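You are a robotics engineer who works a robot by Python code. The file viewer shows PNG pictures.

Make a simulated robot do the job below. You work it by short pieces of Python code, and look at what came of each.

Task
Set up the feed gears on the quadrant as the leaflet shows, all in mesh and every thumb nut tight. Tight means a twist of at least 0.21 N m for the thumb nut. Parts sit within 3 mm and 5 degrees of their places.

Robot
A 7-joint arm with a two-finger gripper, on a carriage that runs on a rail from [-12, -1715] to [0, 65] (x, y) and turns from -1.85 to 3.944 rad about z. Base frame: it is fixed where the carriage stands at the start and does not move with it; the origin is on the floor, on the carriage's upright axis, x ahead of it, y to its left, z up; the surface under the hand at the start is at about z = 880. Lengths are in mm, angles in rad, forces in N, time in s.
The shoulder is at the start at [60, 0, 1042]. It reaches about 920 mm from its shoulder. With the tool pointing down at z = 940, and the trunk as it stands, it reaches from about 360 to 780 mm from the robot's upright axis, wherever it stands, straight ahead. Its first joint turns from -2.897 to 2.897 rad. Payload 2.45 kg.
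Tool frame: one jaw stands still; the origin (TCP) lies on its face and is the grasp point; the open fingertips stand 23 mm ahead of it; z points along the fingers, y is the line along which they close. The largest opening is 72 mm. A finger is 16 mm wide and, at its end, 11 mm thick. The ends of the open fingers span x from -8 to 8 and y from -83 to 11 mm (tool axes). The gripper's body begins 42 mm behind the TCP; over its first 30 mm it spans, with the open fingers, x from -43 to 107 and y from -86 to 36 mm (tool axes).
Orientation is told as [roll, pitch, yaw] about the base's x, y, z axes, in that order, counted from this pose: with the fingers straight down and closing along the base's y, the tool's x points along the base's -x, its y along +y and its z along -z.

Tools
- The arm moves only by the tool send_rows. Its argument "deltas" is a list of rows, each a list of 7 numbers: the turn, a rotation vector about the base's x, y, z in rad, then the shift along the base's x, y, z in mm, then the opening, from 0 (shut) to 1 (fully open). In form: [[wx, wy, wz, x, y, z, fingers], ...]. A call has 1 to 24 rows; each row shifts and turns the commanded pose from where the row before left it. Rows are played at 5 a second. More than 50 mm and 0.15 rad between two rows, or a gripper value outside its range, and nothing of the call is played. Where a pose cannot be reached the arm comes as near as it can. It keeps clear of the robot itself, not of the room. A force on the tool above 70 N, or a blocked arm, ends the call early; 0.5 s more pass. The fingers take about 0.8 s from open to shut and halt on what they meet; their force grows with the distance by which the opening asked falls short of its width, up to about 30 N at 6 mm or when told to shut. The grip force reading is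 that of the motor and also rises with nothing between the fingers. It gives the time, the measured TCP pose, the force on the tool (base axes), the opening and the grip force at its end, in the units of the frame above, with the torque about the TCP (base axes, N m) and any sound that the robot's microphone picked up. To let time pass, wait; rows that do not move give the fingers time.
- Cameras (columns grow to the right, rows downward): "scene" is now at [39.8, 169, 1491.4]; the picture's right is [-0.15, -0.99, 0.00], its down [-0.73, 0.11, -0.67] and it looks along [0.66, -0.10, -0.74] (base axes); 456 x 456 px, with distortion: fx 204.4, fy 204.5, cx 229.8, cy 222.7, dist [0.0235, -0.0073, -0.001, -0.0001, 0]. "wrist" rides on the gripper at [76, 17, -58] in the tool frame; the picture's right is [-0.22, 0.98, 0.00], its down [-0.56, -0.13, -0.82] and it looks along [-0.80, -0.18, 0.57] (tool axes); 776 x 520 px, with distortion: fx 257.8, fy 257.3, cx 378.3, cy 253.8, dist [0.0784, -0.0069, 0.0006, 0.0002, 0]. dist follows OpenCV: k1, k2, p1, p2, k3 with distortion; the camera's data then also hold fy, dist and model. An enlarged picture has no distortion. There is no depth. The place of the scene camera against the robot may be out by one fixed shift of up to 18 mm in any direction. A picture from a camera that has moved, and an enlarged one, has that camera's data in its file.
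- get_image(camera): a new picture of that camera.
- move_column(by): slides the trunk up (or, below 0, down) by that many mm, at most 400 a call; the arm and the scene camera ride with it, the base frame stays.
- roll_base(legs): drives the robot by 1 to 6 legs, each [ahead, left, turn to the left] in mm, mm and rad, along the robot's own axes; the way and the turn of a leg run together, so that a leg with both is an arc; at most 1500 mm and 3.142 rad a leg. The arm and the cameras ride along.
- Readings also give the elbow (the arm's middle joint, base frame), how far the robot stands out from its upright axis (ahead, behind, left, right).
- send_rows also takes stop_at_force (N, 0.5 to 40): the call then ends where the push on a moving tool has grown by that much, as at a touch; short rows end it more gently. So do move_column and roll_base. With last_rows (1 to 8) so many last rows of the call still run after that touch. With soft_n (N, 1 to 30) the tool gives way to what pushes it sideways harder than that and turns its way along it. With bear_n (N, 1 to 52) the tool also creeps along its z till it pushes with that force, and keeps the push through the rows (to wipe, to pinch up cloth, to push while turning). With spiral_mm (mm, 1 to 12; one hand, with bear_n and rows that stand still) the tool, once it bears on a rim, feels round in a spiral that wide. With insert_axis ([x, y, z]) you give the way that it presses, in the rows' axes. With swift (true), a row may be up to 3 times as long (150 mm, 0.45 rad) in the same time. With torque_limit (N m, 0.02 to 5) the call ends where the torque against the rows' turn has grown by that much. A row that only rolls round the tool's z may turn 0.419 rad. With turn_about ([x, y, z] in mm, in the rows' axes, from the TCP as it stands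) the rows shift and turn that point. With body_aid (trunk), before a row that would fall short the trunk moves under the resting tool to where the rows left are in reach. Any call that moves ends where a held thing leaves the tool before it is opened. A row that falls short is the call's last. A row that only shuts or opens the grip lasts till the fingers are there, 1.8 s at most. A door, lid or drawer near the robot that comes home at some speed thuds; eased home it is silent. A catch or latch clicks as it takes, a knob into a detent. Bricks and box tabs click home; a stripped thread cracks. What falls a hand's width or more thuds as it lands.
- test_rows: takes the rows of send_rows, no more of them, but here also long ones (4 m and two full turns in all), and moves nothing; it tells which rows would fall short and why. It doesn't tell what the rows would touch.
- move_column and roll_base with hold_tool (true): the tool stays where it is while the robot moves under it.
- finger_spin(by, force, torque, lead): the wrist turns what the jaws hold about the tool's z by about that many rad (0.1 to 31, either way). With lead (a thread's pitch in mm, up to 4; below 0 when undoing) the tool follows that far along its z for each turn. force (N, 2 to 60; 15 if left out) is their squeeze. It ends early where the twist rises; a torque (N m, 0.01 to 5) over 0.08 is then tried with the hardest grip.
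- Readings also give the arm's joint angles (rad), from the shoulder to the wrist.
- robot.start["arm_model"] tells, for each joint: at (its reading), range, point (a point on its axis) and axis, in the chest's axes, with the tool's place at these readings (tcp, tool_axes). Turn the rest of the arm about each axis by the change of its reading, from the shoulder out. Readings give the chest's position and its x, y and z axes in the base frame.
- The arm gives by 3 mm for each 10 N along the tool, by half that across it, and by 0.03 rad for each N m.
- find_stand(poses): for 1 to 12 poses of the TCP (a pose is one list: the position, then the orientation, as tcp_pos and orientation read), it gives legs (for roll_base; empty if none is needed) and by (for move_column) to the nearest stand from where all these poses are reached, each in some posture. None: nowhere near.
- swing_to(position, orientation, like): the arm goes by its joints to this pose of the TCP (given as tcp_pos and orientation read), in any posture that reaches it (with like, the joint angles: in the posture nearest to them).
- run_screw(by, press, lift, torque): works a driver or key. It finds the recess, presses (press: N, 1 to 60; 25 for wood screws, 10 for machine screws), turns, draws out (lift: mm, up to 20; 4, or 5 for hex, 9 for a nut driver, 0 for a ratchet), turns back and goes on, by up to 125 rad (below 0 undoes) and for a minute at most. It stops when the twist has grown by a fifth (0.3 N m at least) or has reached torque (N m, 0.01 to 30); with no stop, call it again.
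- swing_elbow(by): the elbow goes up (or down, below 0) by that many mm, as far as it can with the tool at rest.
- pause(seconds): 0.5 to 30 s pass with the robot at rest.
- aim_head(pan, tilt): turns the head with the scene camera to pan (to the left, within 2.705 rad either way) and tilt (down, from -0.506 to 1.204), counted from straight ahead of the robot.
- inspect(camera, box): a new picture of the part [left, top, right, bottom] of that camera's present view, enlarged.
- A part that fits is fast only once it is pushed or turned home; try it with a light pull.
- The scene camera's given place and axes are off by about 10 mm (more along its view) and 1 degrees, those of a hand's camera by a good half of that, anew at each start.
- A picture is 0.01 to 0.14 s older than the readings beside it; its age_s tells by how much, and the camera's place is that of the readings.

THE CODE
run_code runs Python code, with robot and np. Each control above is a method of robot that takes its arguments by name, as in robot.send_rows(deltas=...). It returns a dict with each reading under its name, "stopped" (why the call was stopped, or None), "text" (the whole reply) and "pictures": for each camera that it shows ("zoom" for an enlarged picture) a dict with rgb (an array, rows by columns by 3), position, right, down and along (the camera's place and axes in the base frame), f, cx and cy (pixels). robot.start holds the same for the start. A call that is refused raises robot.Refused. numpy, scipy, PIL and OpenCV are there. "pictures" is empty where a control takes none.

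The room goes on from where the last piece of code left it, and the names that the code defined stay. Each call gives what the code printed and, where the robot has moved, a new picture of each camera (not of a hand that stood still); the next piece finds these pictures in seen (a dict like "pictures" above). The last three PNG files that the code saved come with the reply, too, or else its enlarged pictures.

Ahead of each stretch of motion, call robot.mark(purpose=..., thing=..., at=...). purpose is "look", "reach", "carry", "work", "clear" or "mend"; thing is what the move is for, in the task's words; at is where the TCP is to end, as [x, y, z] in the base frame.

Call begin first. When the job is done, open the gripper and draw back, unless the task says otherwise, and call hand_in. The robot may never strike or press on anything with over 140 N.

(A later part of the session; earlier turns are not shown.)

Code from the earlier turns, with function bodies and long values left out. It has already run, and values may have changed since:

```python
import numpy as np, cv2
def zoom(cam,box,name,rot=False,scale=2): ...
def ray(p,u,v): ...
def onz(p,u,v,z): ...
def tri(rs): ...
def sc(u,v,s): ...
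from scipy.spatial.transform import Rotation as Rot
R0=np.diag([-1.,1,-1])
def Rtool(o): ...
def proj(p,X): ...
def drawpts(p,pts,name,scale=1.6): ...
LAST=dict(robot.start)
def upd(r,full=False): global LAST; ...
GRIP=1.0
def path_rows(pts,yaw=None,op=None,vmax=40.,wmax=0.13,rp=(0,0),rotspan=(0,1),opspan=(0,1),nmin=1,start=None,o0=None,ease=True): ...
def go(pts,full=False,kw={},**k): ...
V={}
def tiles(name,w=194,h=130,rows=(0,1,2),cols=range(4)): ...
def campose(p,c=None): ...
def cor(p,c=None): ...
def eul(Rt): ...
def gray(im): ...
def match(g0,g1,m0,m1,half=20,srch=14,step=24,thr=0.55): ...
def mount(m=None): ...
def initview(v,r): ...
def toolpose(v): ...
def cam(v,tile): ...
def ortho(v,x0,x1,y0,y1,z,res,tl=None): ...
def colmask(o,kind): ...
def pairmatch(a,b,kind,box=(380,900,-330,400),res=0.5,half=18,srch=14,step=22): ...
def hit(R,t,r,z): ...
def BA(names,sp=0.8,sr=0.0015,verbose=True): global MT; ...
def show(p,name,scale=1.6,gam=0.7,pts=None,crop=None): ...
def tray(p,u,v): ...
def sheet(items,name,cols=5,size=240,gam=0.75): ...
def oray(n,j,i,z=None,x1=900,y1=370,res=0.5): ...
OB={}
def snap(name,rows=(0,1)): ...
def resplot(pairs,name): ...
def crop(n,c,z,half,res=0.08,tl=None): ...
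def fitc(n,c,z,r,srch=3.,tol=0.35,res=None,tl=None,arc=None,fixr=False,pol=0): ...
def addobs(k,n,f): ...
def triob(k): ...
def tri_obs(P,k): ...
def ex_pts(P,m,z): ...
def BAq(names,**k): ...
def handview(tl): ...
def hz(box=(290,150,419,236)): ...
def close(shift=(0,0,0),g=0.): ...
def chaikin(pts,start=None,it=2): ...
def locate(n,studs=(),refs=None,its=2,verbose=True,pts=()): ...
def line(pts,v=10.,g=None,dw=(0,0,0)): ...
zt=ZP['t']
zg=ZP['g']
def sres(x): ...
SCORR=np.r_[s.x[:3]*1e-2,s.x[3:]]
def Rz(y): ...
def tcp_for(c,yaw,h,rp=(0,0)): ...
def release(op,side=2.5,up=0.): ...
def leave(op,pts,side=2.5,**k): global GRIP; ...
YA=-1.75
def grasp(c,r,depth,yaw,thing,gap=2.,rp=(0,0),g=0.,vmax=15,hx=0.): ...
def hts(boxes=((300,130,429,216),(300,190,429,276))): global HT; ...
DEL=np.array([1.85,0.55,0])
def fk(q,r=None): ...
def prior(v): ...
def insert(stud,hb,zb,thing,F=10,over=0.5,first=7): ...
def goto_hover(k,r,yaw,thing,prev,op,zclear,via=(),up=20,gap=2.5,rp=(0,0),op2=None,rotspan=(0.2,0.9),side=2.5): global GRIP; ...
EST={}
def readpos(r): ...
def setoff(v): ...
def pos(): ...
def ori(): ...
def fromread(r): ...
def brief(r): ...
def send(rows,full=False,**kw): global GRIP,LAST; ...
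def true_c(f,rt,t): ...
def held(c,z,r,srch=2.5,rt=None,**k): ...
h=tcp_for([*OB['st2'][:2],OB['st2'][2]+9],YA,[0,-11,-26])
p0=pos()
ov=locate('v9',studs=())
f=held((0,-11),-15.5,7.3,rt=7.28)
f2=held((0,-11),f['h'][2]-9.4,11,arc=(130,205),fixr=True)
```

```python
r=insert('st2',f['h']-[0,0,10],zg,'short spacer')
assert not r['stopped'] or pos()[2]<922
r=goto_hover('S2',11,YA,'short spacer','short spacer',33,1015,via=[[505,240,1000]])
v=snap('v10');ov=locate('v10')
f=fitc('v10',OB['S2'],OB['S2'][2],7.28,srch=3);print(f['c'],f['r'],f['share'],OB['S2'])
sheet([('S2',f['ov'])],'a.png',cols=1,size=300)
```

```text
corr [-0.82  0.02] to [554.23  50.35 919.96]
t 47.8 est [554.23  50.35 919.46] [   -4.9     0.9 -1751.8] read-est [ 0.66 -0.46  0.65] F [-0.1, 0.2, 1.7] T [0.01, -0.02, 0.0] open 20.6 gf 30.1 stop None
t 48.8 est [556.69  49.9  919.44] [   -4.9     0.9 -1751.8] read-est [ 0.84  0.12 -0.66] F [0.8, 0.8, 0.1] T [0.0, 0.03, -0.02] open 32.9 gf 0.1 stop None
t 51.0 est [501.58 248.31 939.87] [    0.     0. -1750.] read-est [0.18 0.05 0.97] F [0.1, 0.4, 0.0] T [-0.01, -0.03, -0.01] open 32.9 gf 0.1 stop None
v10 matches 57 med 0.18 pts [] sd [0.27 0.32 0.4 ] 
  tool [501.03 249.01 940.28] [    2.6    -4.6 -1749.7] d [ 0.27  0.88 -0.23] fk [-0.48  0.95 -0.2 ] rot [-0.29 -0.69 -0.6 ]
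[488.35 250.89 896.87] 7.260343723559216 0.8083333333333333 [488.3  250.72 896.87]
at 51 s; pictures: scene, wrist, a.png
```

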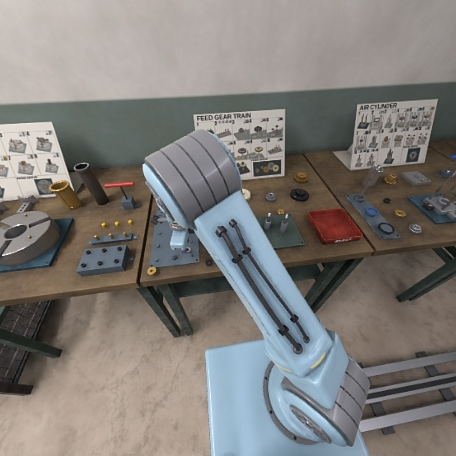

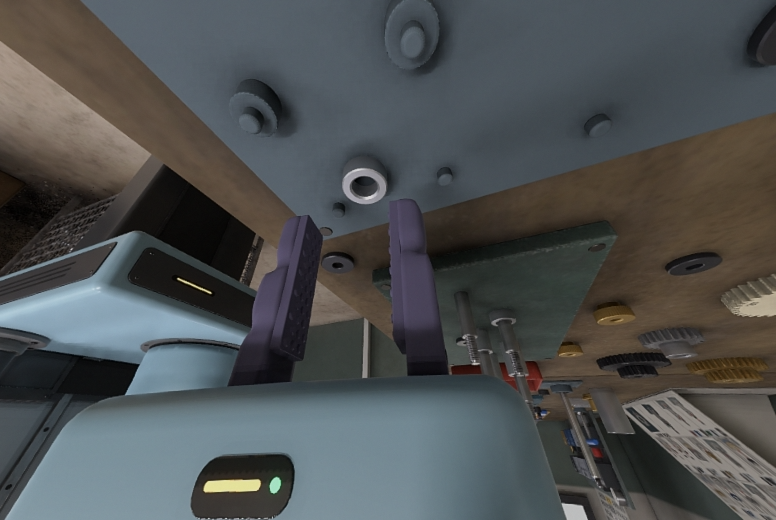

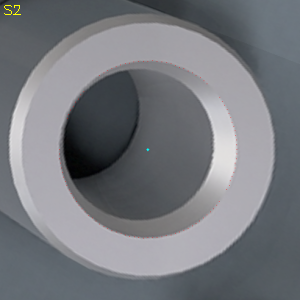

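```python
r=grasp(f['c'],11,6.5,YA,'short spacer')
h=tcp_for([*OB['st1'][:2],OB['st1'][2]+9],YA,[0,-11,-26]);print(h)
robot.mark(purpose='carry',thing='short spacer',at=h.tolist())
p0=pos()
r=go(chaikin([[p0[0],p0[1],995],h]),yaw=YA,vmax=45)
v=snap('v11');ov=locate('v11',studs=())
hts();f=held((0,-11),-15.5,7.3,rt=7.28);f2=held((0,-11),f['h'][2]-9.4,11,arc=(130,205),fixr=True)
sheet(ov+[('top',f['ov']),('bot',f2['ov'])],'b.png',cols=2,size=300)
assert f['share']>0.6 and np.linalg.norm((f['h']-f2['h'])[:2])<0.6
r=insert('st1',f['h']-[0,0,10],zg,'short spacer')
```

```text
t 52.5 est [499.37 248.89 913.37] [    0.     0. -1750.] read-est [-0.18 -0.38 -0.6 ] F [0.1, 0.6, -0.4] T [-0.01, 0.0, 0.02] open 20.3 gf 30.0 stop None
[524.38 107.01 985.55]
t 54.2 est [524.38 107.01 985.55] [    0.     0. -1750.] read-est [-0.24 -1.17 -1.65] F [-1.4, 0.3, 0.2] T [0.01, 0.0, 0.01] open 20.3 gf 29.3 stop None
v11 matches 437 med 0.14 pts [] sd [0.07 0.06 0.09] 
  tool [524.58 105.37 984.02] [    0.6     5.5 -1749.5] d [ 1.35  0.26 -0.44] fk [ 1.71  0.17 -0.24] rot [ 0.22  1.54 -0.46]
held [ -0.36 -10.82 -15.5 ] 7.276 0.92 -> [ -0.31 -10.83 -15.54]
held [ -0.28 -10.84 -24.94] 11.0 1.0 -> [ -0.28 -10.84 -24.94]
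corr [-0.46  1.24] to [524.12 106.61 920.39]
t 57.2 est [524.12 106.61 919.89] [    0.6     5.5 -1749.5] read-est [0.62 0.63 1.15] F [0.5, -0.3, 0.1] T [0.0, 0.01, 0.0] open 20.3 gf 29.6 stop None
at 57 s; pictures: scene, wrist, b.png
```

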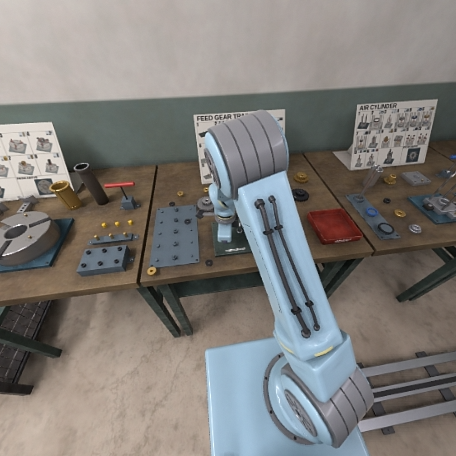

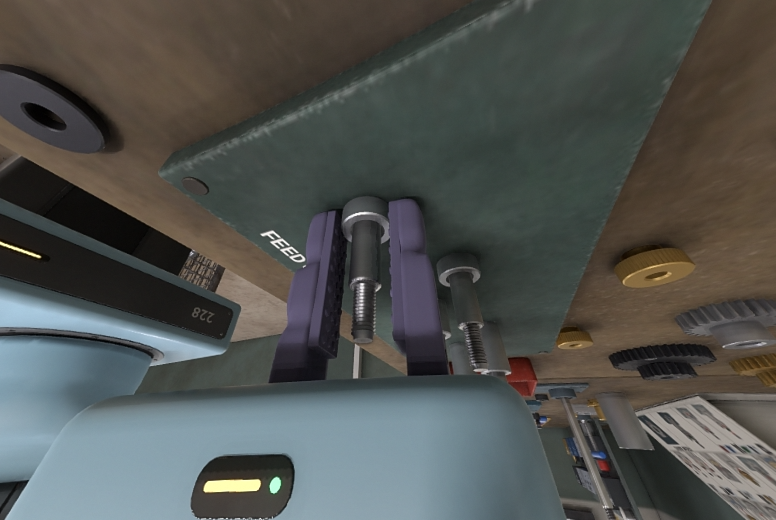

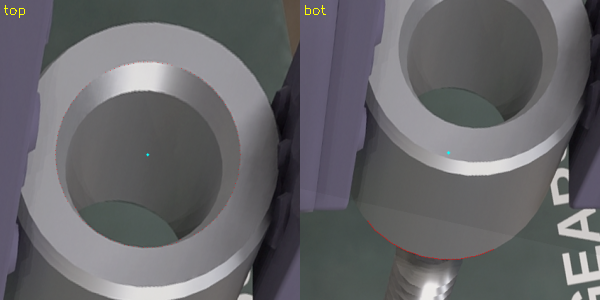

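```python
p=hz((305,265,434,351));show(p,'a.png')
hv=handview([p]);zz=np.arange(5,32,0.02)
for dy in(0,):
    X=np.c_[np.full_like(zz,-0.3-4.0*0.96),np.full_like(zz,-10.85+4*0.27),zz]
    uv=proj(cam(hv,p),X).astype(np.float32);g=cv2.remap(cv2.GaussianBlur(p['rgb'][...,1].astype(np.float32),(0,0),1),uv[None,:,0],uv[None,:,1],cv2.INTER_LINEAR)[0]
    m=(zz>13)&(zz<26);gg=g[m]-g[m].mean();ps=np.arange(0.7,2.5,0.01);print('pitch',ps[np.argmax([abs((gg*np.exp(2j*np.pi*zz[m]/q)).sum()) for q in ps])])
def reach_test(t,yaw,rp=(0,0)):
    up=[0,0,0,0,0,120,0.5];p0=pos()+[0,0,120]
    dw=(Rot.from_euler('xyz',[rp[0],rp[1],yaw])*Rot.from_euler('xyz',ori()).inv()).as_rotvec()
    r=robot.test_rows(deltas=[up,[*dw,*(np.array(t)+[0,0,60]-p0),0.5],[0,0,0,0,0,-60,0.5]]);return r['text']
for k,rr in(('small',12.5),('black',22),('cream',12.5),('grey',22)):
    for yaw in(YA,-0.9,0,0.8):
        t=tcp_for(OB[k],yaw,[0,-rr-2.5,-11]);print(k,yaw,t,round(np.hypot(t[0]-61,t[1]+1)),reach_test(t,yaw))
```

```text
pitch 1.2400000000000004
small -1.75 [ 738.54 -126.9   917.87] 689 every row is in reach
small -0.9 [ 735.53 -114.9   917.87] 684 every row is in reach
small 0 [ 723.78 -109.23  917.87] 672 every row is in reach
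small 0.8 [ 713.02 -113.78  917.87] 662 every row is in reach
black -1.75 [ 747.19 -265.4   917.87] 735 would fall short: row 2, 3 (row 2: the arm is stretched; short by 16.0 mm and 0.0 rad; no clear posture reaches the last pose from here; it does with the tool turned by [-0.087, -0.524, 0.0] rad about the base axes; with body_aid the robot looks for a place from which the rows are in reach)
black -0.9 [ 742.27 -245.8   917.87] 724 every row is in reach
black 0 [ 723.08 -236.53  917.87] 703 every row is in reach
black 0.8 [ 705.51 -243.96  917.87] 689 every row is in reach
cream -1.75 [777.87  -0.69 917.87] 717 every row is in reach
cream -0.9 [774.86  11.31 917.87] 714 every row is in reach
cream 0 [763.11  16.99 917.87] 702 every row is in reach
cream 0.8 [752.35  12.44 917.87] 691 every row is in reach
grey -1.75 [752.3  159.25 917.87] 710 every row is in reach
grey -0.9 [747.38 178.84 917.87] 710 every row is in reach
grey 0 [728.19 188.11 917.87] 693 every row is in reach
grey 0.8 [710.62 180.68 917.87] 675 every row is in reach
at 57 s; pictures: scene, wrist, a.png
```

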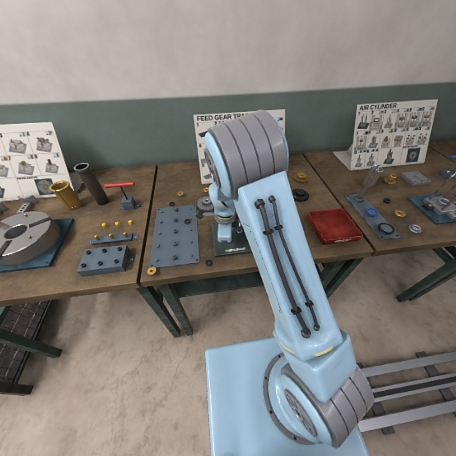

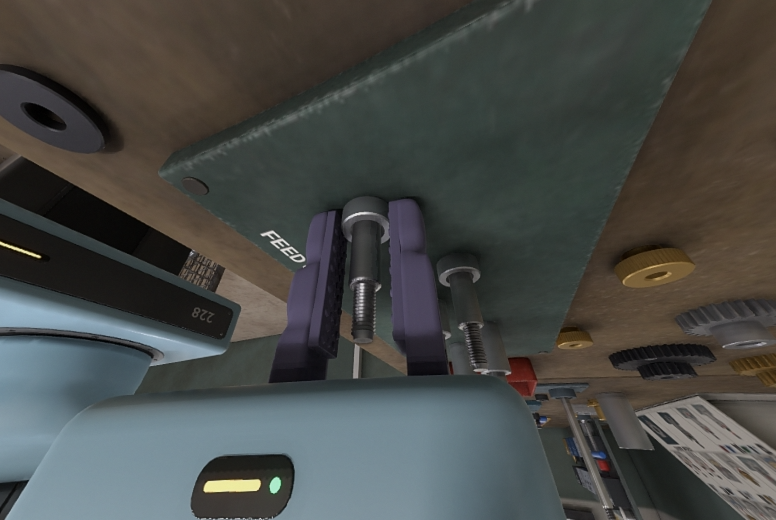

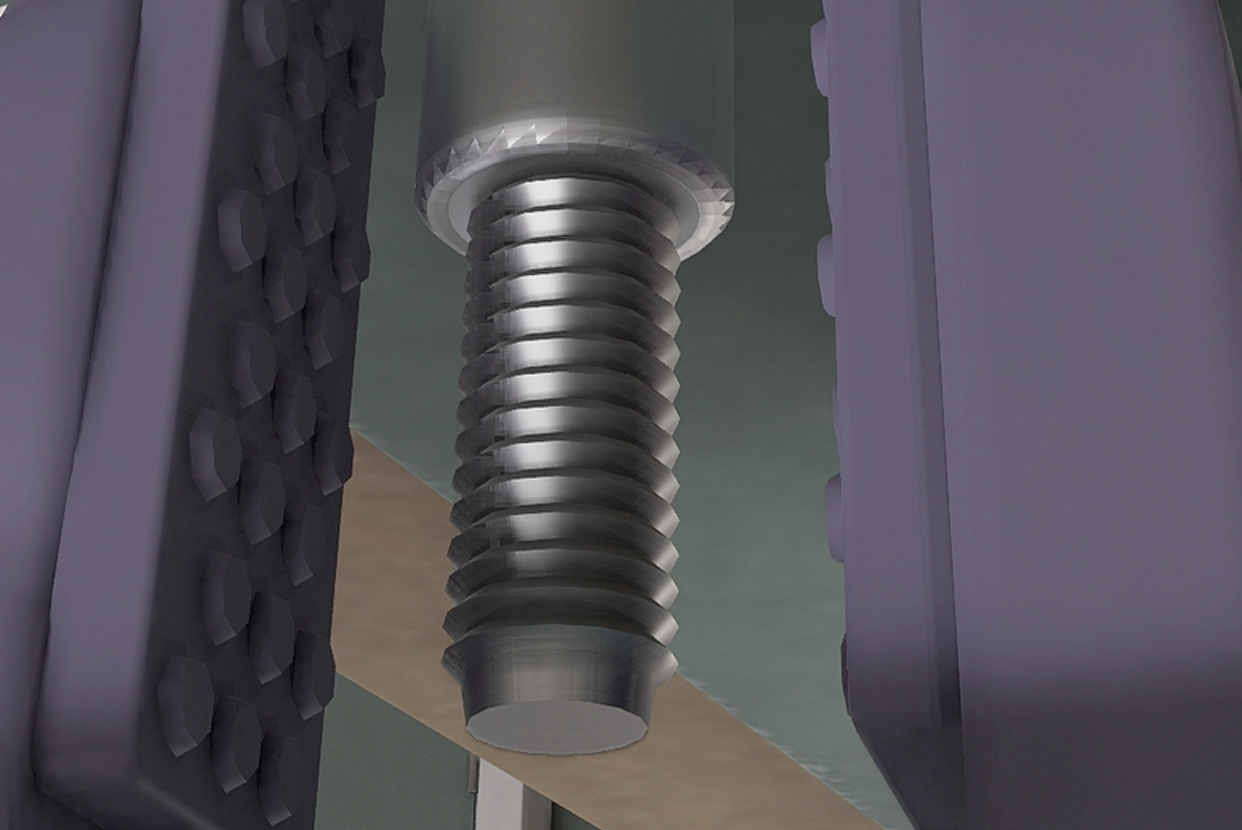

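```python
p=robot.inspect(camera='scene',box=[188,180,264,256])['pictures']['zoom']
Rt=Rtool(ori());pts=[pos()+Rt@[x,y,z] for x in(-43,-25,0,25,43) for y in(-86,36) for z in(-42,-72)]
show(p,'a.png',scale=2.2,pts=proj(cor(p,SCORR),np.array(pts)))
```

```text
at 57 s; pictures: a.png
```

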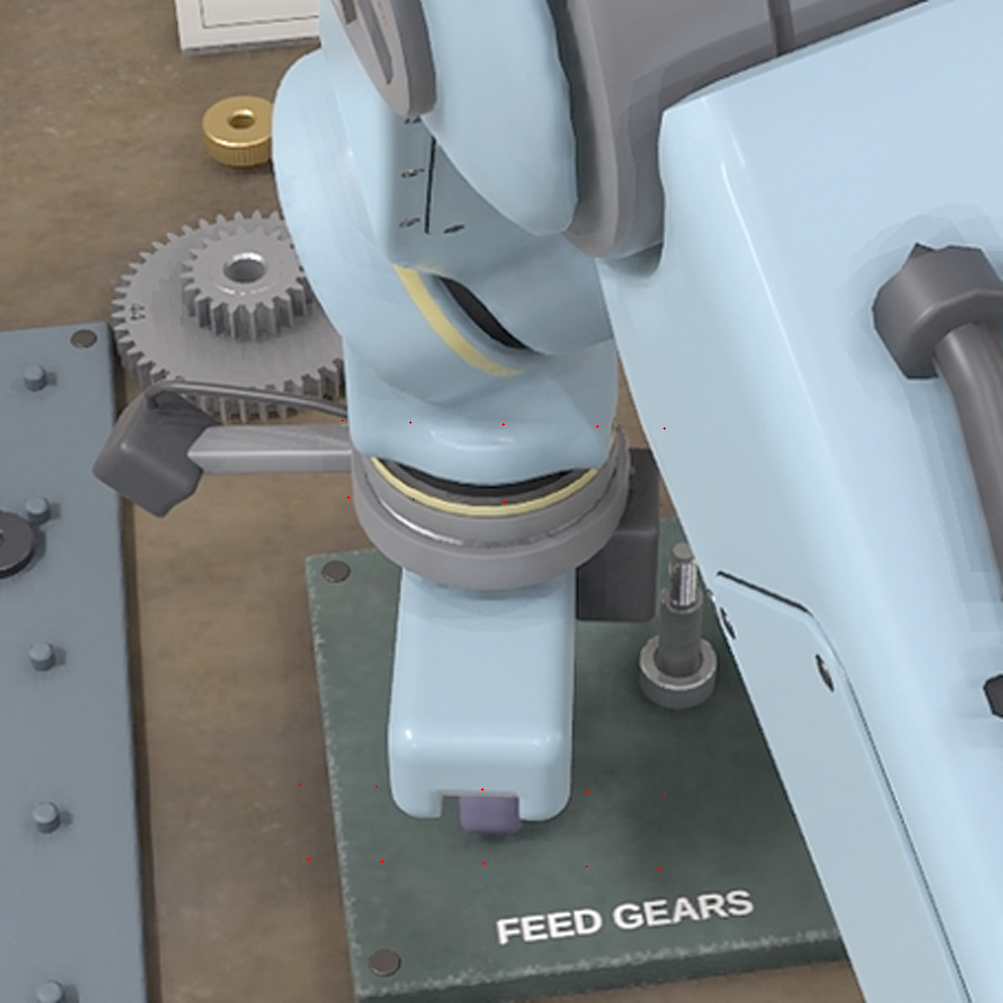

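```python
r=goto_hover('small',12.5,YA,'small gear','short spacer',36,1030,via=[[690,-40,1020]],up=22)
v=snap('v12');ov=locate('v12')
f=fitc('v12',OB['small'],OB['small'][2],7.45,srch=3);print(f['c'],f['r'],f['share'],OB['small'])
f2=fitc('v12',f['c'],OB['small'][2],11.9,srch=1,tol=0.5);print(f2['c'],f2['r'],f2['share'])
sheet([('small',f['ov']),('hub',f2['ov']),('teeth',crop('v12',f['c'],zt+12,32,res=0.15)[0])],'a.png',cols=3,size=430)
```

```text
t 58.1 est [526.58 106.17 919.89] [    0.6     5.5 -1749.5] read-est [-0.25  0.4   0.98] F [0.1, -0.2, -0.1] T [0.0, 0.03, -0.01] open 35.7 gf 0.1 stop None
t 61.0 est [ 738.54 -126.9   951.87] [    0.     0. -1750.] read-est [1.01 1.31 0.88] F [-0.1, 0.0, 0.5] T [0.01, 0.01, 0.03] open 35.7 gf 0.0 stop None
v12 matches 502 med 0.12 pts [] sd [0.06 0.05 0.05] 
  tool [ 740.05 -125.51  952.49] [   -4.5    -3.8 -1750. ] d [ 1.68  0.68 -0.72] fk [ 2.2   0.53 -1.2 ] rot [-0.97  2.07  0.49]
[ 723.24 -124.09  906.87] 7.478843269481122 0.9583333333333334 [ 723.78 -124.23  906.87]
[ 723.23 -124.09  906.87] 12.093902680484359 0.9
at 61 s; pictures: scene, wrist, a.png
```

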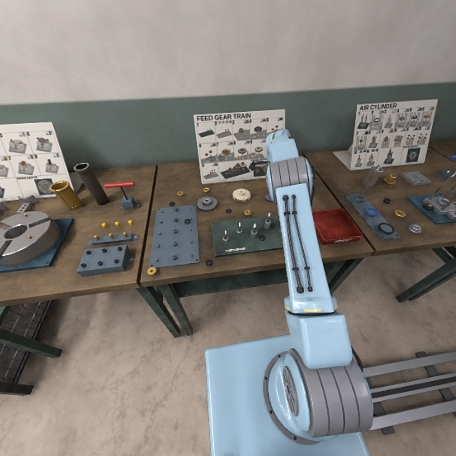

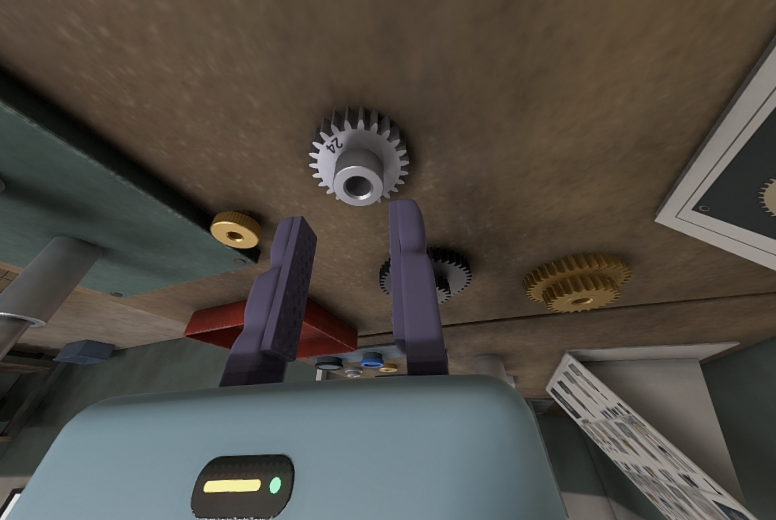

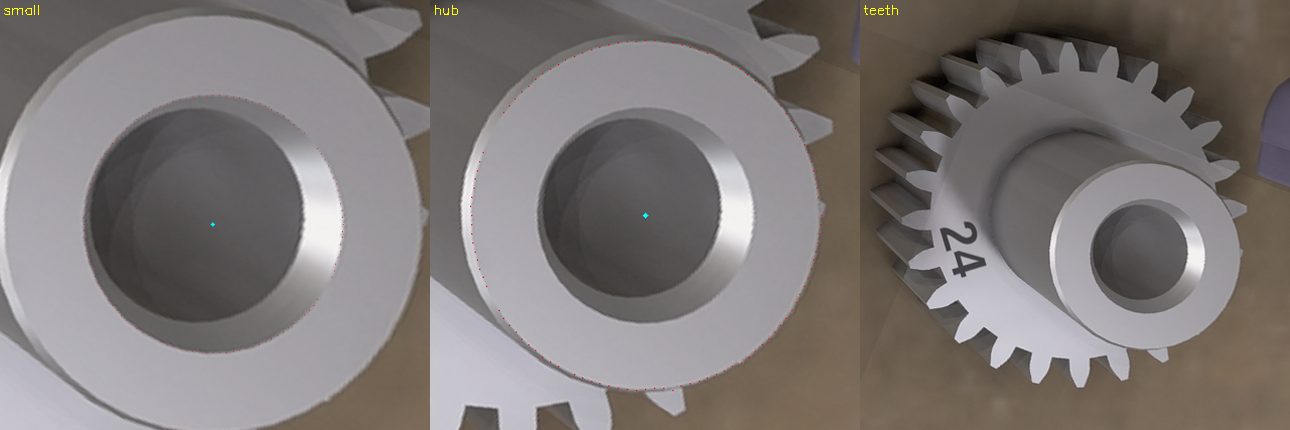

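```python
r=grasp(f['c'],12.6,11,YA,'small gear')
h=tcp_for([*OB['st1'][:2],OB['st1'][2]+9],YA,[0,-12.5,-38]);print(h)
robot.mark(purpose='carry',thing='small gear',at=h.tolist())
p0=pos()
r=go(chaikin([[p0[0],p0[1],1000],[600,30,1012],h]),yaw=YA,vmax=45)
v=snap('v13');ov=locate('v13',studs=())
hts();f=held((0,-12.5),-11.5,7.47,rt=7.47);f2=held(f['h'],f['h'][2],12.09,srch=1,rt=12.09)
sheet([('top',f['ov']),('hub',f2['ov']),('teeth',crop(handview(v['tiles']),f['h'],f['h'][2]-14,32,res=0.15)[0])],'b.png',cols=3,size=400)
```

```text
t 62.7 est [ 735.84 -126.38  918.87] [    0.     0. -1750.] read-est [-0.37 -0.09 -0.73] F [-1.2, -0.8, 0.0] T [0.01, -0.01, 0.02] open 24.0 gf 30.0 stop None
[525.85 106.75 997.55]
t 65.4 est [525.85 106.75 997.55] [    0.     0. -1750.] read-est [ 0.21 -0.33 -1.05] F [-0.2, -1.3, -1.7] T [0.04, -0.03, 0.01] open 24.0 gf 29.0 stop None
v13 matches 538 med 0.12 pts [] sd [0.06 0.05 0.08] 
  tool [525.49 105.6  996.85] [    2.3     1.5 -1749.5] d [ 1.44 -0.27 -0.55] fk [ 1.68  0.25 -0.39] rot [-0.28 -0.1  -0.13]
held [ -0.19 -12.67 -11.5 ] 7.484 0.94 -> [ -0.34 -12.62 -11.38]
held [ -0.33 -12.62 -11.38] 12.082 0.78 -> [ -0.28 -12.64 -11.42]
at 65 s; pictures: scene, wrist, b.png
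```

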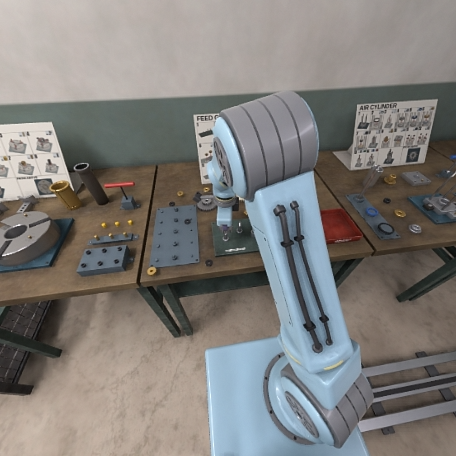

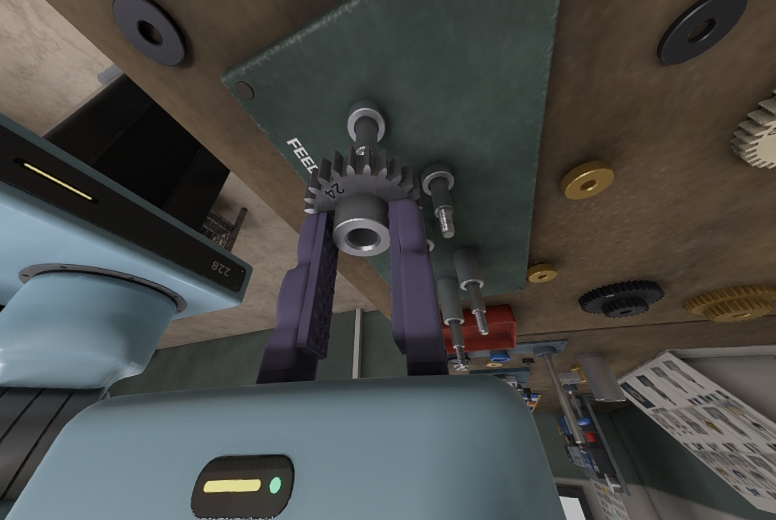

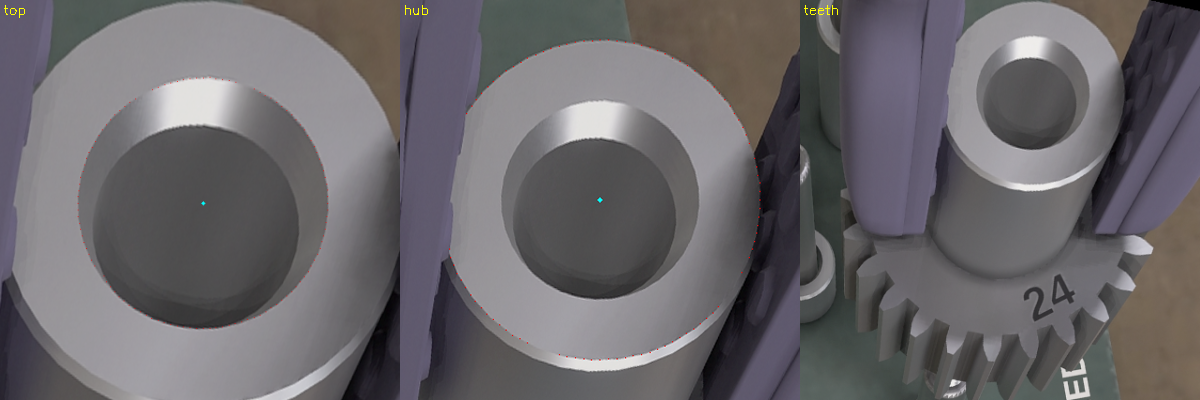

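```python
r=insert('st1',f['h']-[0,0,26],zg+10,'small gear',over=0.7)
```

```text
corr [0.33 0.75] to [525.82 106.35 942.25]
t 67.9 est [525.82 106.35 941.55] [    2.3     1.5 -1749.5] read-est [-0.11  0.07  1.76] F [2.2, -0.8, -0.2] T [0.01, -0.01, -0.02] open 24.0 gf 30.1 stop None
at 68 s; pictures: scene, wrist
```

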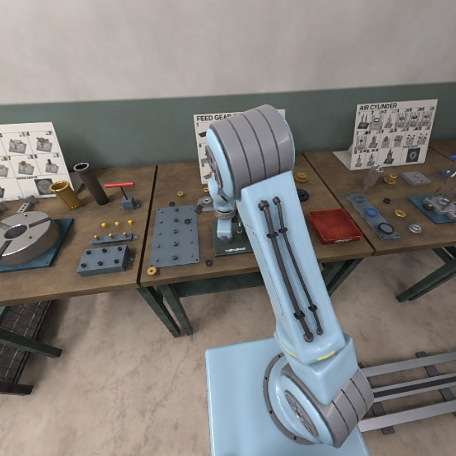

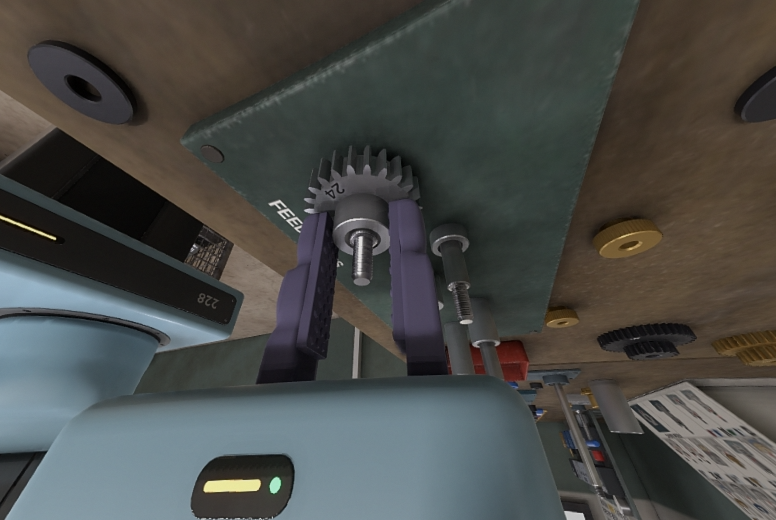

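```python
robot.mark(purpose='clear',thing='small gear',at=[540,100,1045])
release(37)
p0=pos()
r=go(chaikin([[p0[0],p0[1],1020],[600,90,1040]]),yaw=YA,op=56,opspan=(0.5,1))
robot.mark(purpose='reach',thing='black gear',at=[598,-160,1040])
r=robot.roll_base(legs=[[-1.7,-250,0]]);LAST=r;fromread(r);print(r['text']);brief(r)
```

```text
t 68.9 est [528.28 105.91 941.56] [    2.3     1.5 -1749.5] read-est [-0.24 -0.1   0.24] F [-0.1, -0.4, 0.2] T [0.0, 0.0, -0.01] open 37.1 gf 0.1 stop None
t 70.3 est [ 600.   90. 1040.] [    0.    -0. -1750.] read-est [ 0.52  0.33 -0.05] F [-0.5, 0.2, 0.1] T [0.0, -0.02, 0.05] open 56.4 gf 0.1 stop None
clock: 72.3
tcp_pos: [599.4, -155.6, 1041.3]
orientation: [0.002, 0.0, -1.746]
contact_force: [0.3, 0.7, 0.3]
ft_torque: [-0.02, 0.0, 0.02]
opening: 56.4
grasp_force: 0.1
joint angles: [-0.396, 0.597, -0.347, 1.553, -0.108, 1.206, 1.407]
elbow: [301.3, -159.5, 1356.2]
trunk travel left (down, up): [-525.0, 65.0]
robot x, y, heading: [0.6, -249.0, -0.001]
stands out: [657.0, 228.0, 526.0, 1676.0]
chest position: [-1.2, -249.5, 1041.7]
chest axes: [[1.0, 0.0014, 0.0001], [-0.0014, 1.0, 0.0001], [-0.0001, -0.0001, 1.0]]
head pan, tilt: [-0.155, 0.836]
t 72.3 est [ 599.35 -158.64 1040.63] [    3.5    -0.3 -1747.2] read-est [0. 0. 0.] F [0.3, 0.7, 0.3] T [-0.02, 0.0, 0.02] open 56.4 gf 0.1 stop None
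at 72 s; pictures: scene, wrist
```

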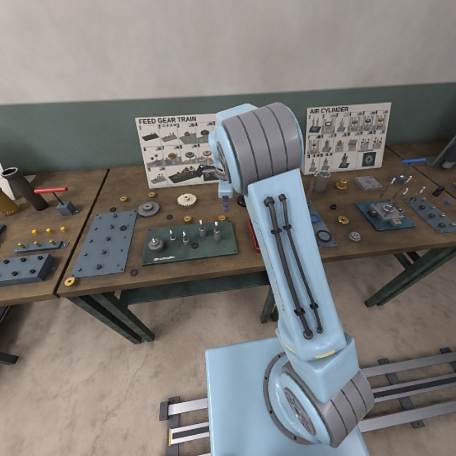

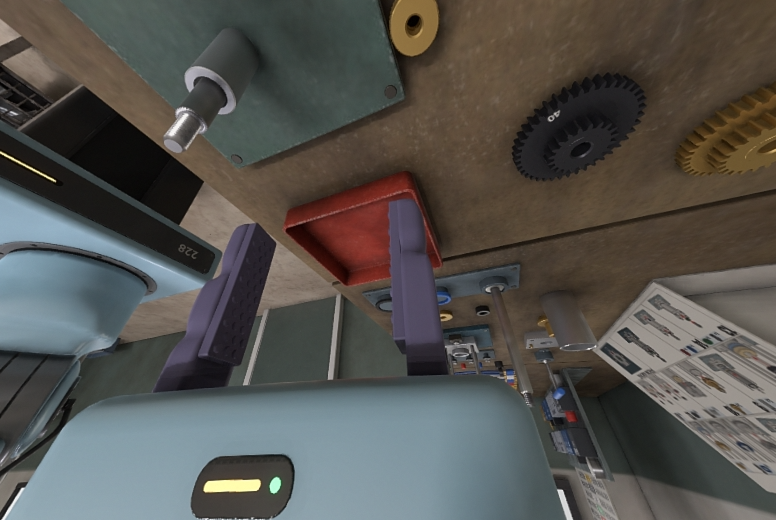

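```python
def outline(N,bl=0.25):
    rp=N;rb=rp*np.cos(np.radians(20));rs=np.linspace(rp-1.6,rp+1.9,8)
    inv=lambda a:np.tan(a)-a
    ha=(np.pi-bl*2)/2/rp+inv(np.radians(20))-inv(np.arccos(np.minimum(rb/rs,1)))
    P=[];Nn=[]
    for s in(1,-1):
        q=np.c_[rs*np.cos(s*ha),rs*np.sin(s*ha)];t=np.gradient(q,axis=0);t/=np.linalg.norm(t,axis=1,keepdims=True)
        P.append(q);Nn.append(np.c_[-t[:,1],t[:,0]]*s)
    P.append([[rp+2,-.25],[rp+2,.25]]);Nn.append([[1,0],[1,0]])
    return np.vstack(P),np.vstack(Nn)
def phase(n,c,z,N,arc=(0,360),srch=0.6,res=0.1,bl=0.25,gain=True):
    """angle (deg, mod 360/N) of a tooth's middle on the gear face at height z"""
    im,xs,ys=crop(n,c,z,N+5,res)
    f=cv2.GaussianBlur(np.log(im.astype(np.float32)+10),(0,0),1.2)
    gu=cv2.Sobel(f,cv2.CV_32F,1,0)/8;gv=cv2.Sobel(f,cv2.CV_32F,0,1)/8
    P,Nn=outline(N,bl);pit=360/N;best=(-1,);curve=[]
    sh=np.array([(a,b) for a in np.arange(-srch,srch+1e-6,0.15) for b in np.arange(-srch,srch+1e-6,0.15)])
    for ph in np.arange(0,pit,pit/60):
        an=ph+pit*np.arange(-N,2*N);an=np.radians(an[(an>=arc[0])&(an<arc[1])]);cs,sn=np.cos(an)[:,None],np.sin(an)[:,None]
        X=(cs*P[:,0]-sn*P[:,1]).ravel()+c[0];Y=(sn*P[:,0]+cs*P[:,1]).ravel()+c[1]
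        nx=(cs*Nn[:,0]-sn*Nn[:,1]).ravel();ny=(sn*Nn[:,0]+cs*Nn[:,1]).ravel()
        u=((ys[0]-Y[None]-sh[:,1:2])/res).astype(np.float32);w=((xs[0]-X[None]-sh[:,:1])/res).astype(np.float32)
        a=cv2.remap(gu,u,w,cv2.INTER_LINEAR)*ny[None,:,None]+cv2.remap(gv,u,w,cv2.INTER_LINEAR)*nx[None,:,None]
        s=np.sqrt(np.linalg.norm(a,axis=-1)).mean(1);k=s.argmax();curve.append(s[k])
        if s[k]>best[0]: best=(s[k],ph,sh[k],u[k],w[k])
    ov=im.astype(float);ov=np.clip(ov*min(4,170/np.percentile(ov,90)),0,255).astype(np.uint8)
    for a,b in zip(best[3],best[4]): cv2.circle(ov,(int(round(a)),int(round(b))),1,(255,0,0),-1)
    print('phase',N,round(best[1],2),'shift',best[2],'peak',round(best[0]/np.median(curve),2))
    return dict(ph=best[1],c=np.r_[np.array(c[:2])+best[2],z],ov=ov)
h=tcp_for(OB['black']+[0,0,22],YA,[0,-25,-23])
robot.mark(purpose='reach',thing='black gear',at=h.tolist())
r=go(chaikin([h+[-15,10,45],h]),yaw=YA,vmax=45)
v=snap('v14');ov=locate('v14')
f=fitc('v14',OB['black'],OB['black'][2],7.47,srch=3);print(f['c'],f['r'],f['share'],OB['black'])
a=phase('v14',f['c'],zt+26,20);b=phase('v14',f['c'],zt+12,40,arc=(-30,190))
sheet([('pinion',a['ov']),('gear',b['ov'])],'a.png',cols=2,size=700,gam=1)
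```

```text
t 74.0 est [ 747.68 -265.49  951.87] [    0.     0. -1750.] read-est [-2.39 -0.71  0.41] F [-0.7, -0.5, 0.3] T [-0.02, -0.01, -0.02] open 56.4 gf 0.2 stop None
v14 matches 412 med 0.12 pts [] sd [0.07 0.08 0.06] 
  tool [ 746.45 -264.91  951.93] [    2.7    -2.2 -1747.2] d [ 2.46  0.92 -0.69] fk [ 1.7   0.77 -0.72] rot [-0.97  0.54 -0.3 ]
[ 722.62 -260.69  906.87] 7.489979786339768 0.8 [ 723.08 -261.03  906.87]
phase 20 12.3 shift [0.   0.15] peak 2.26
phase 40 3.3 shift [0.   0.15] peak 2.03
at 74 s; pictures: scene, wrist, a.png
```

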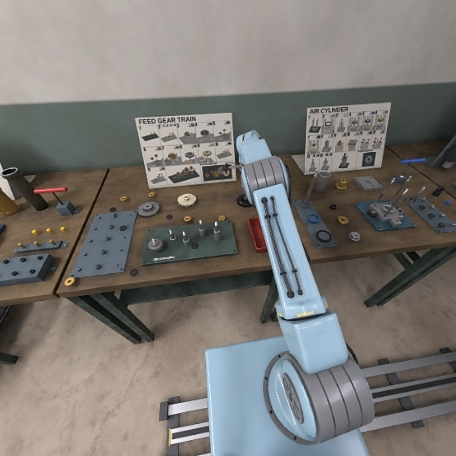

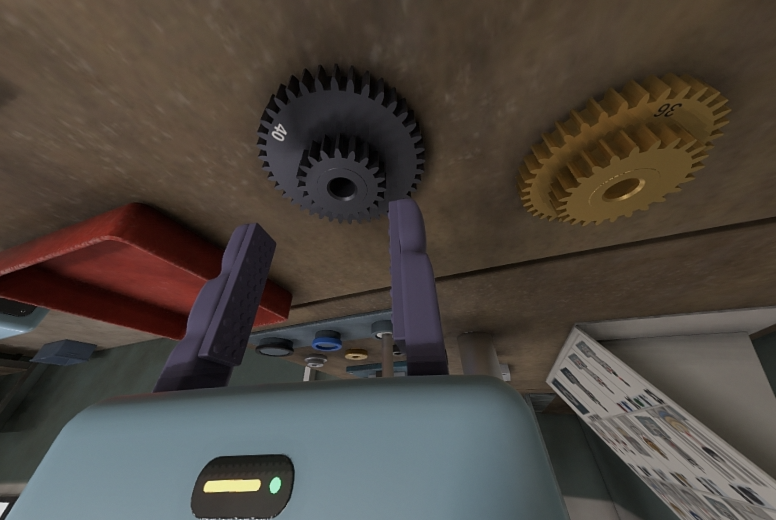

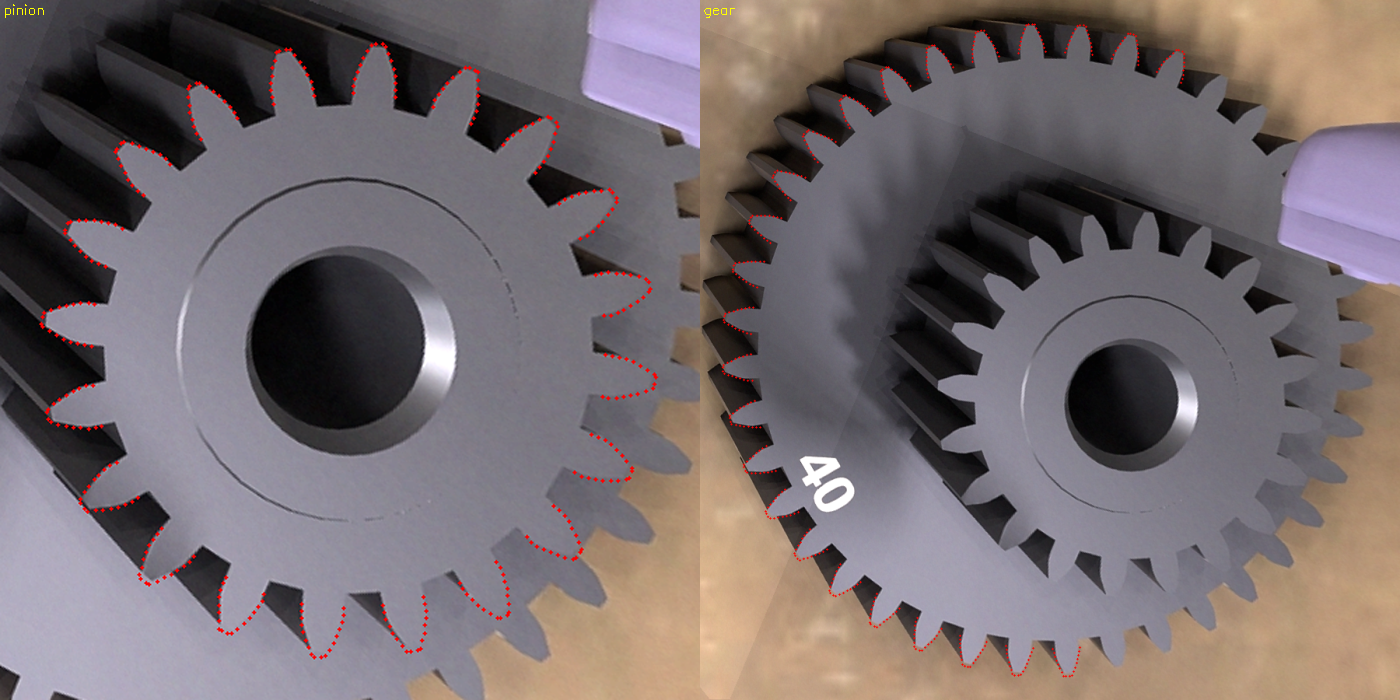

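```python
def wrap(a,p): return (a+p/2)%p-p/2
def mesh_phase(sa,phA,NA,sb,NB):
    d=OB[sb]-OB[sa];al=np.degrees(np.arctan2(d[1],d[0]))
    return (al+180-wrap(phA-al,360/NA)*NA/NB+180/NB)%(360/NB)
a=phase(handview(V['v13']['tiles']),[-0.3,-12.62],-25.4,24,arc=(110,250))
phS=(a['ph']+np.degrees(-1.7495))%15
want=mesh_phase('st1',phS,24,'st2',40)
yg=np.radians(-104.7);yp=yg+np.radians(wrap(want-3.3,9));print(phS,want,np.degrees(yp))
r=grasp(f['c']+[0,.1,0],21.8,11,yg,'black gear')
h=tcp_for([*OB['st2'][:2],OB['st2'][2]+9],yp,[0,-21.8,-38]);print(h)
robot.mark(purpose='carry',thing='black gear',at=h.tolist())
p0=pos()
r=go(chaikin([[p0[0],p0[1],1000],[690,-30,1030],[600,50,1020],h]),yaw=yp,vmax=45)
v=snap('v15');ov=locate('v15',studs=())
hts(((285,130,414,216),(285,190,414,276)));f=held((0,-21.8),-11.5,7.47,rt=7.47)
a=phase(handview(v['tiles']),f['h'],f['h'][2]-14,40,arc=(125,235));b=phase('v15',OB['st1'],zg+22,24,arc=(-200,20))
sheet([('top',f['ov']),('black',a['ov']),('small',b['ov'])],'b.png',cols=3,size=460,gam=1)
```

```text
phase 24 12.5 shift [-0.15  0.3 ] peak 1.94
2.2610337418624766 2.5916205244404864 -105.40837947555951
t 76.0 est [ 743.9  -266.17  918.87] [    0.      0.  -1827.4] read-est [ 0.12  0.07 -0.41] F [0.2, -0.4, 0.9] T [-0.01, 0.04, 0.01] open 42.6 gf 29.7 stop None
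[564.38  46.59 997.65]
t 79.0 est [564.38  46.59 997.65] [    0.     -0.  -1839.7] read-est [ 1.18  0.25 -1.02] F [-0.5, 0.4, -5.0] T [-0.02, -0.09, 0.0] open 42.6 gf 29.7 stop None
v15 matches 606 med 0.12 pts [] sd [0.07 0.05 0.09] 
  tool [563.69  46.5  998.07] [   -2.8     5.9 -1843.7] d [1.05 0.31 0.23] fk [1.17 0.3  0.8 ] rot [-0.25 -0.02  0.18]
held [ -0.33 -21.92 -11.5 ] 7.451 0.92 -> [ -0.13 -22.   -11.66]
phase 40 0.45 shift [-0.15  0.15] peak 1.74
phase 24 1.5 shift [-0.3   0.15] peak 2.43
at 79 s; pictures: scene, wrist, b.png
```

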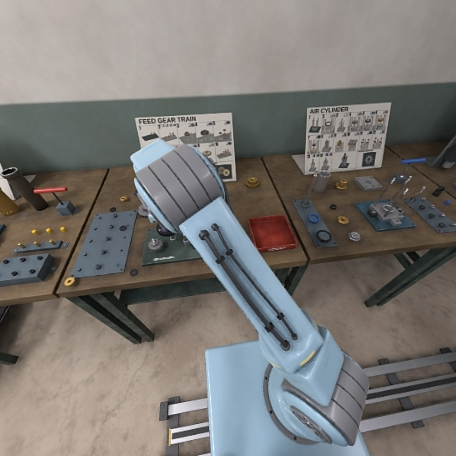

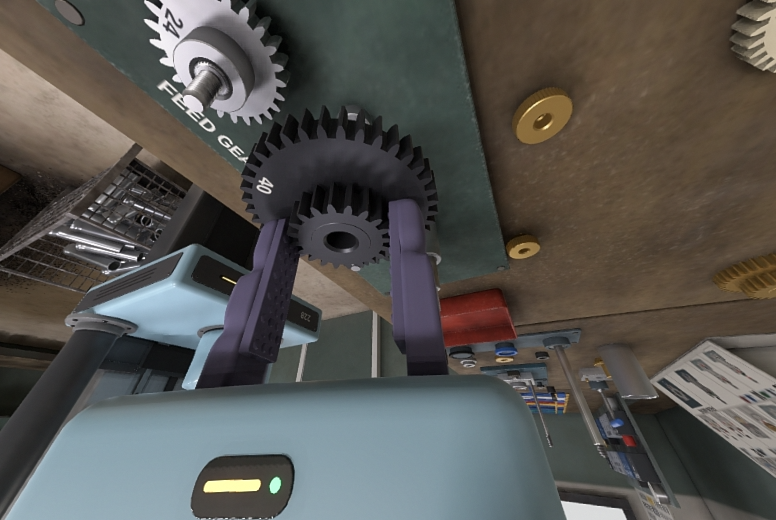

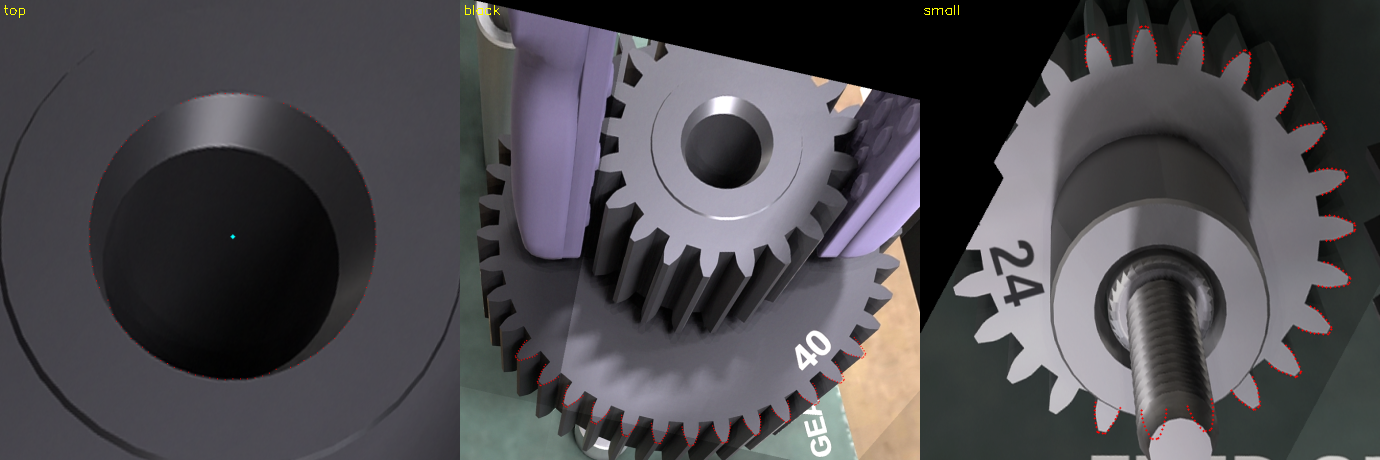

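```python
def eff(a,c,al,N):
    t=np.array([-np.sin(np.radians(al)),np.cos(np.radians(al))]);return a['ph']+np.degrees((a['c'][:2]-np.array(c)[:2])@t/N)
def insert(stud,hb,zb,thing,F=10,over=0.5,first=7,o=None):
    o=ori() if o is None else np.array(o,float)
    Rh=Rot.from_euler('xyz',o);dw=(Rh*Rot.from_euler('xyz',ori()).inv()).as_rotvec()
    e=np.r_[OB[stud][:2],zb]-Rh.as_matrix()@np.array(hb,float)
    robot.mark(purpose='carry',thing=thing,at=e.tolist())
    print('corr',(e-pos())[:2],dw*1e3,'to',e)
    return send(line([[e[0],e[1],pos()[2]-first],e-[0,0,over]],v=10,dw=dw),stop_at_force=F)
yw=np.degrees(ori()[2])
phS=eff(b,OB['st1'],-62.2,24);phB=eff(a,f['h'],117.8-yw,40)
dy=wrap(mesh_phase('st1',phS,24,'st2',40)-(phB+yw),9);print(phS,phB,dy)
r=insert('st2',f['h']-[0,0,26],zg+10,'black gear',over=1.5,o=[0,0,np.radians(yw+dy)])
```

```text
1.0334779567374777 0.14625664810493771 0.8164717783800057
corr [0.91 0.13] [-6.44 -1.18 14.24] to [564.6   46.63 942.51]
t 81.7 est [564.6   46.63 941.01] [    0.      0.  -1829.4] read-est [ 0.15 -0.13  1.88] F [-3.2, 3.0, 0.2] T [0.04, 0.04, -0.08] open 42.6 gf 29.9 stop None
at 82 s; pictures: scene, wrist
```

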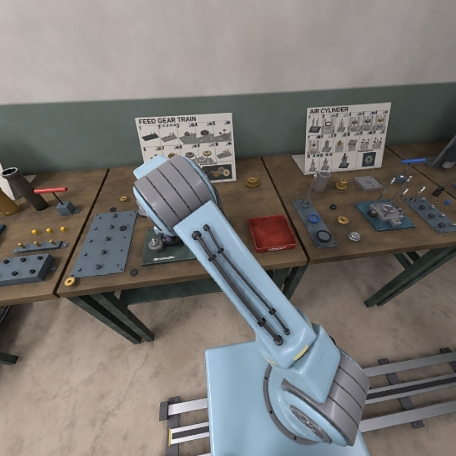

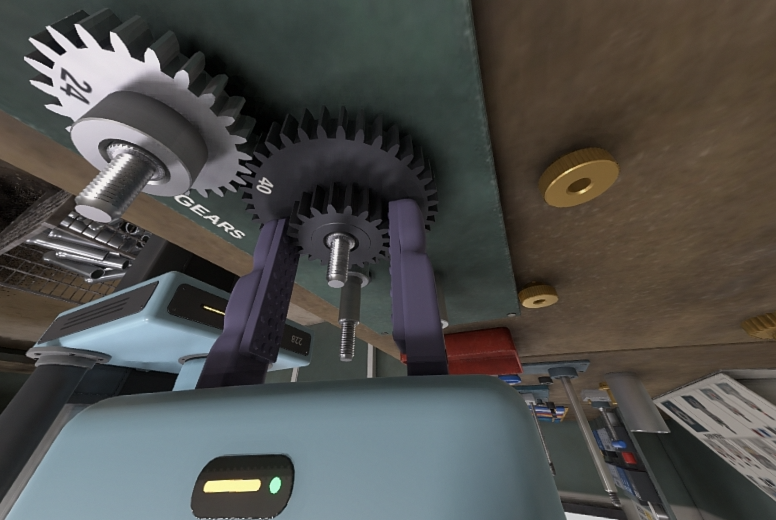

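```python
p=hz((185,110,314,196));show(p,'a.png')
YW=np.radians(-122)
h=tcp_for(OB['wQ']+[0,0,24],YW,[0,-14.5,-23])
r=goto_hover('wQ',13,YW,'washer on the quadrant','black gear',52,1035,via=[[h[0],h[1],1035]],up=24,gap=1.5,op2=35,rotspan=(0.25,0.65))
v=snap('v16');ov=locate('v16')
f=fitc('v16',OB['wQ'],OB['wQ'][2],12.4,srch=2);print(f['c'],f['r'],f['share'],OB['wQ'])
sheet([('w',f['ov'])],'b.png',cols=1,size=400)
for k in('st2','st3','st4','st5'): print(k,(Rtool(ori())@R0).T@(OB[k]-pos()))
```

```text
t 83.1 est [567.02  45.99 941.01] [    0.      0.  -1829.4] read-est [ 1.74 -0.54 -0.48] F [0.2, 0.3, 0.4] T [0.02, 0.03, -0.03] open 51.3 gf 0.2 stop None
t 85.0 est [512.7  -33.08 946.85] [    0.      0.  -2129.3] read-est [ 0.82  0.33 -0.91] F [0.3, 0.3, 0.9] T [0.01, 0.0, 0.01] open 34.8 gf 0.1 stop None
v16 matches 138 med 0.16 pts [] sd [0.14 0.08 0.12] 
  tool [513.35 -33.67 945.34] [   -1.6    -3.2 -2130.7] d [ 1.15 -0.11 -0.82] fk [ 0.94 -0.47 -0.67] rot [-0.79  0.4  -0.43]
[500.27 -25.37 899.85] 12.335466352984055 0.6666666666666666 [500.4  -25.4  899.85]
st2 [-88.84 -20.28   5.56]
st3 [-32.92 -16.55  19.41]
st4 [ 1.27 42.19 33.44]
st5 [61.02 46.07 47.48]
at 85 s; pictures: scene, wrist, a.png, b.png
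```

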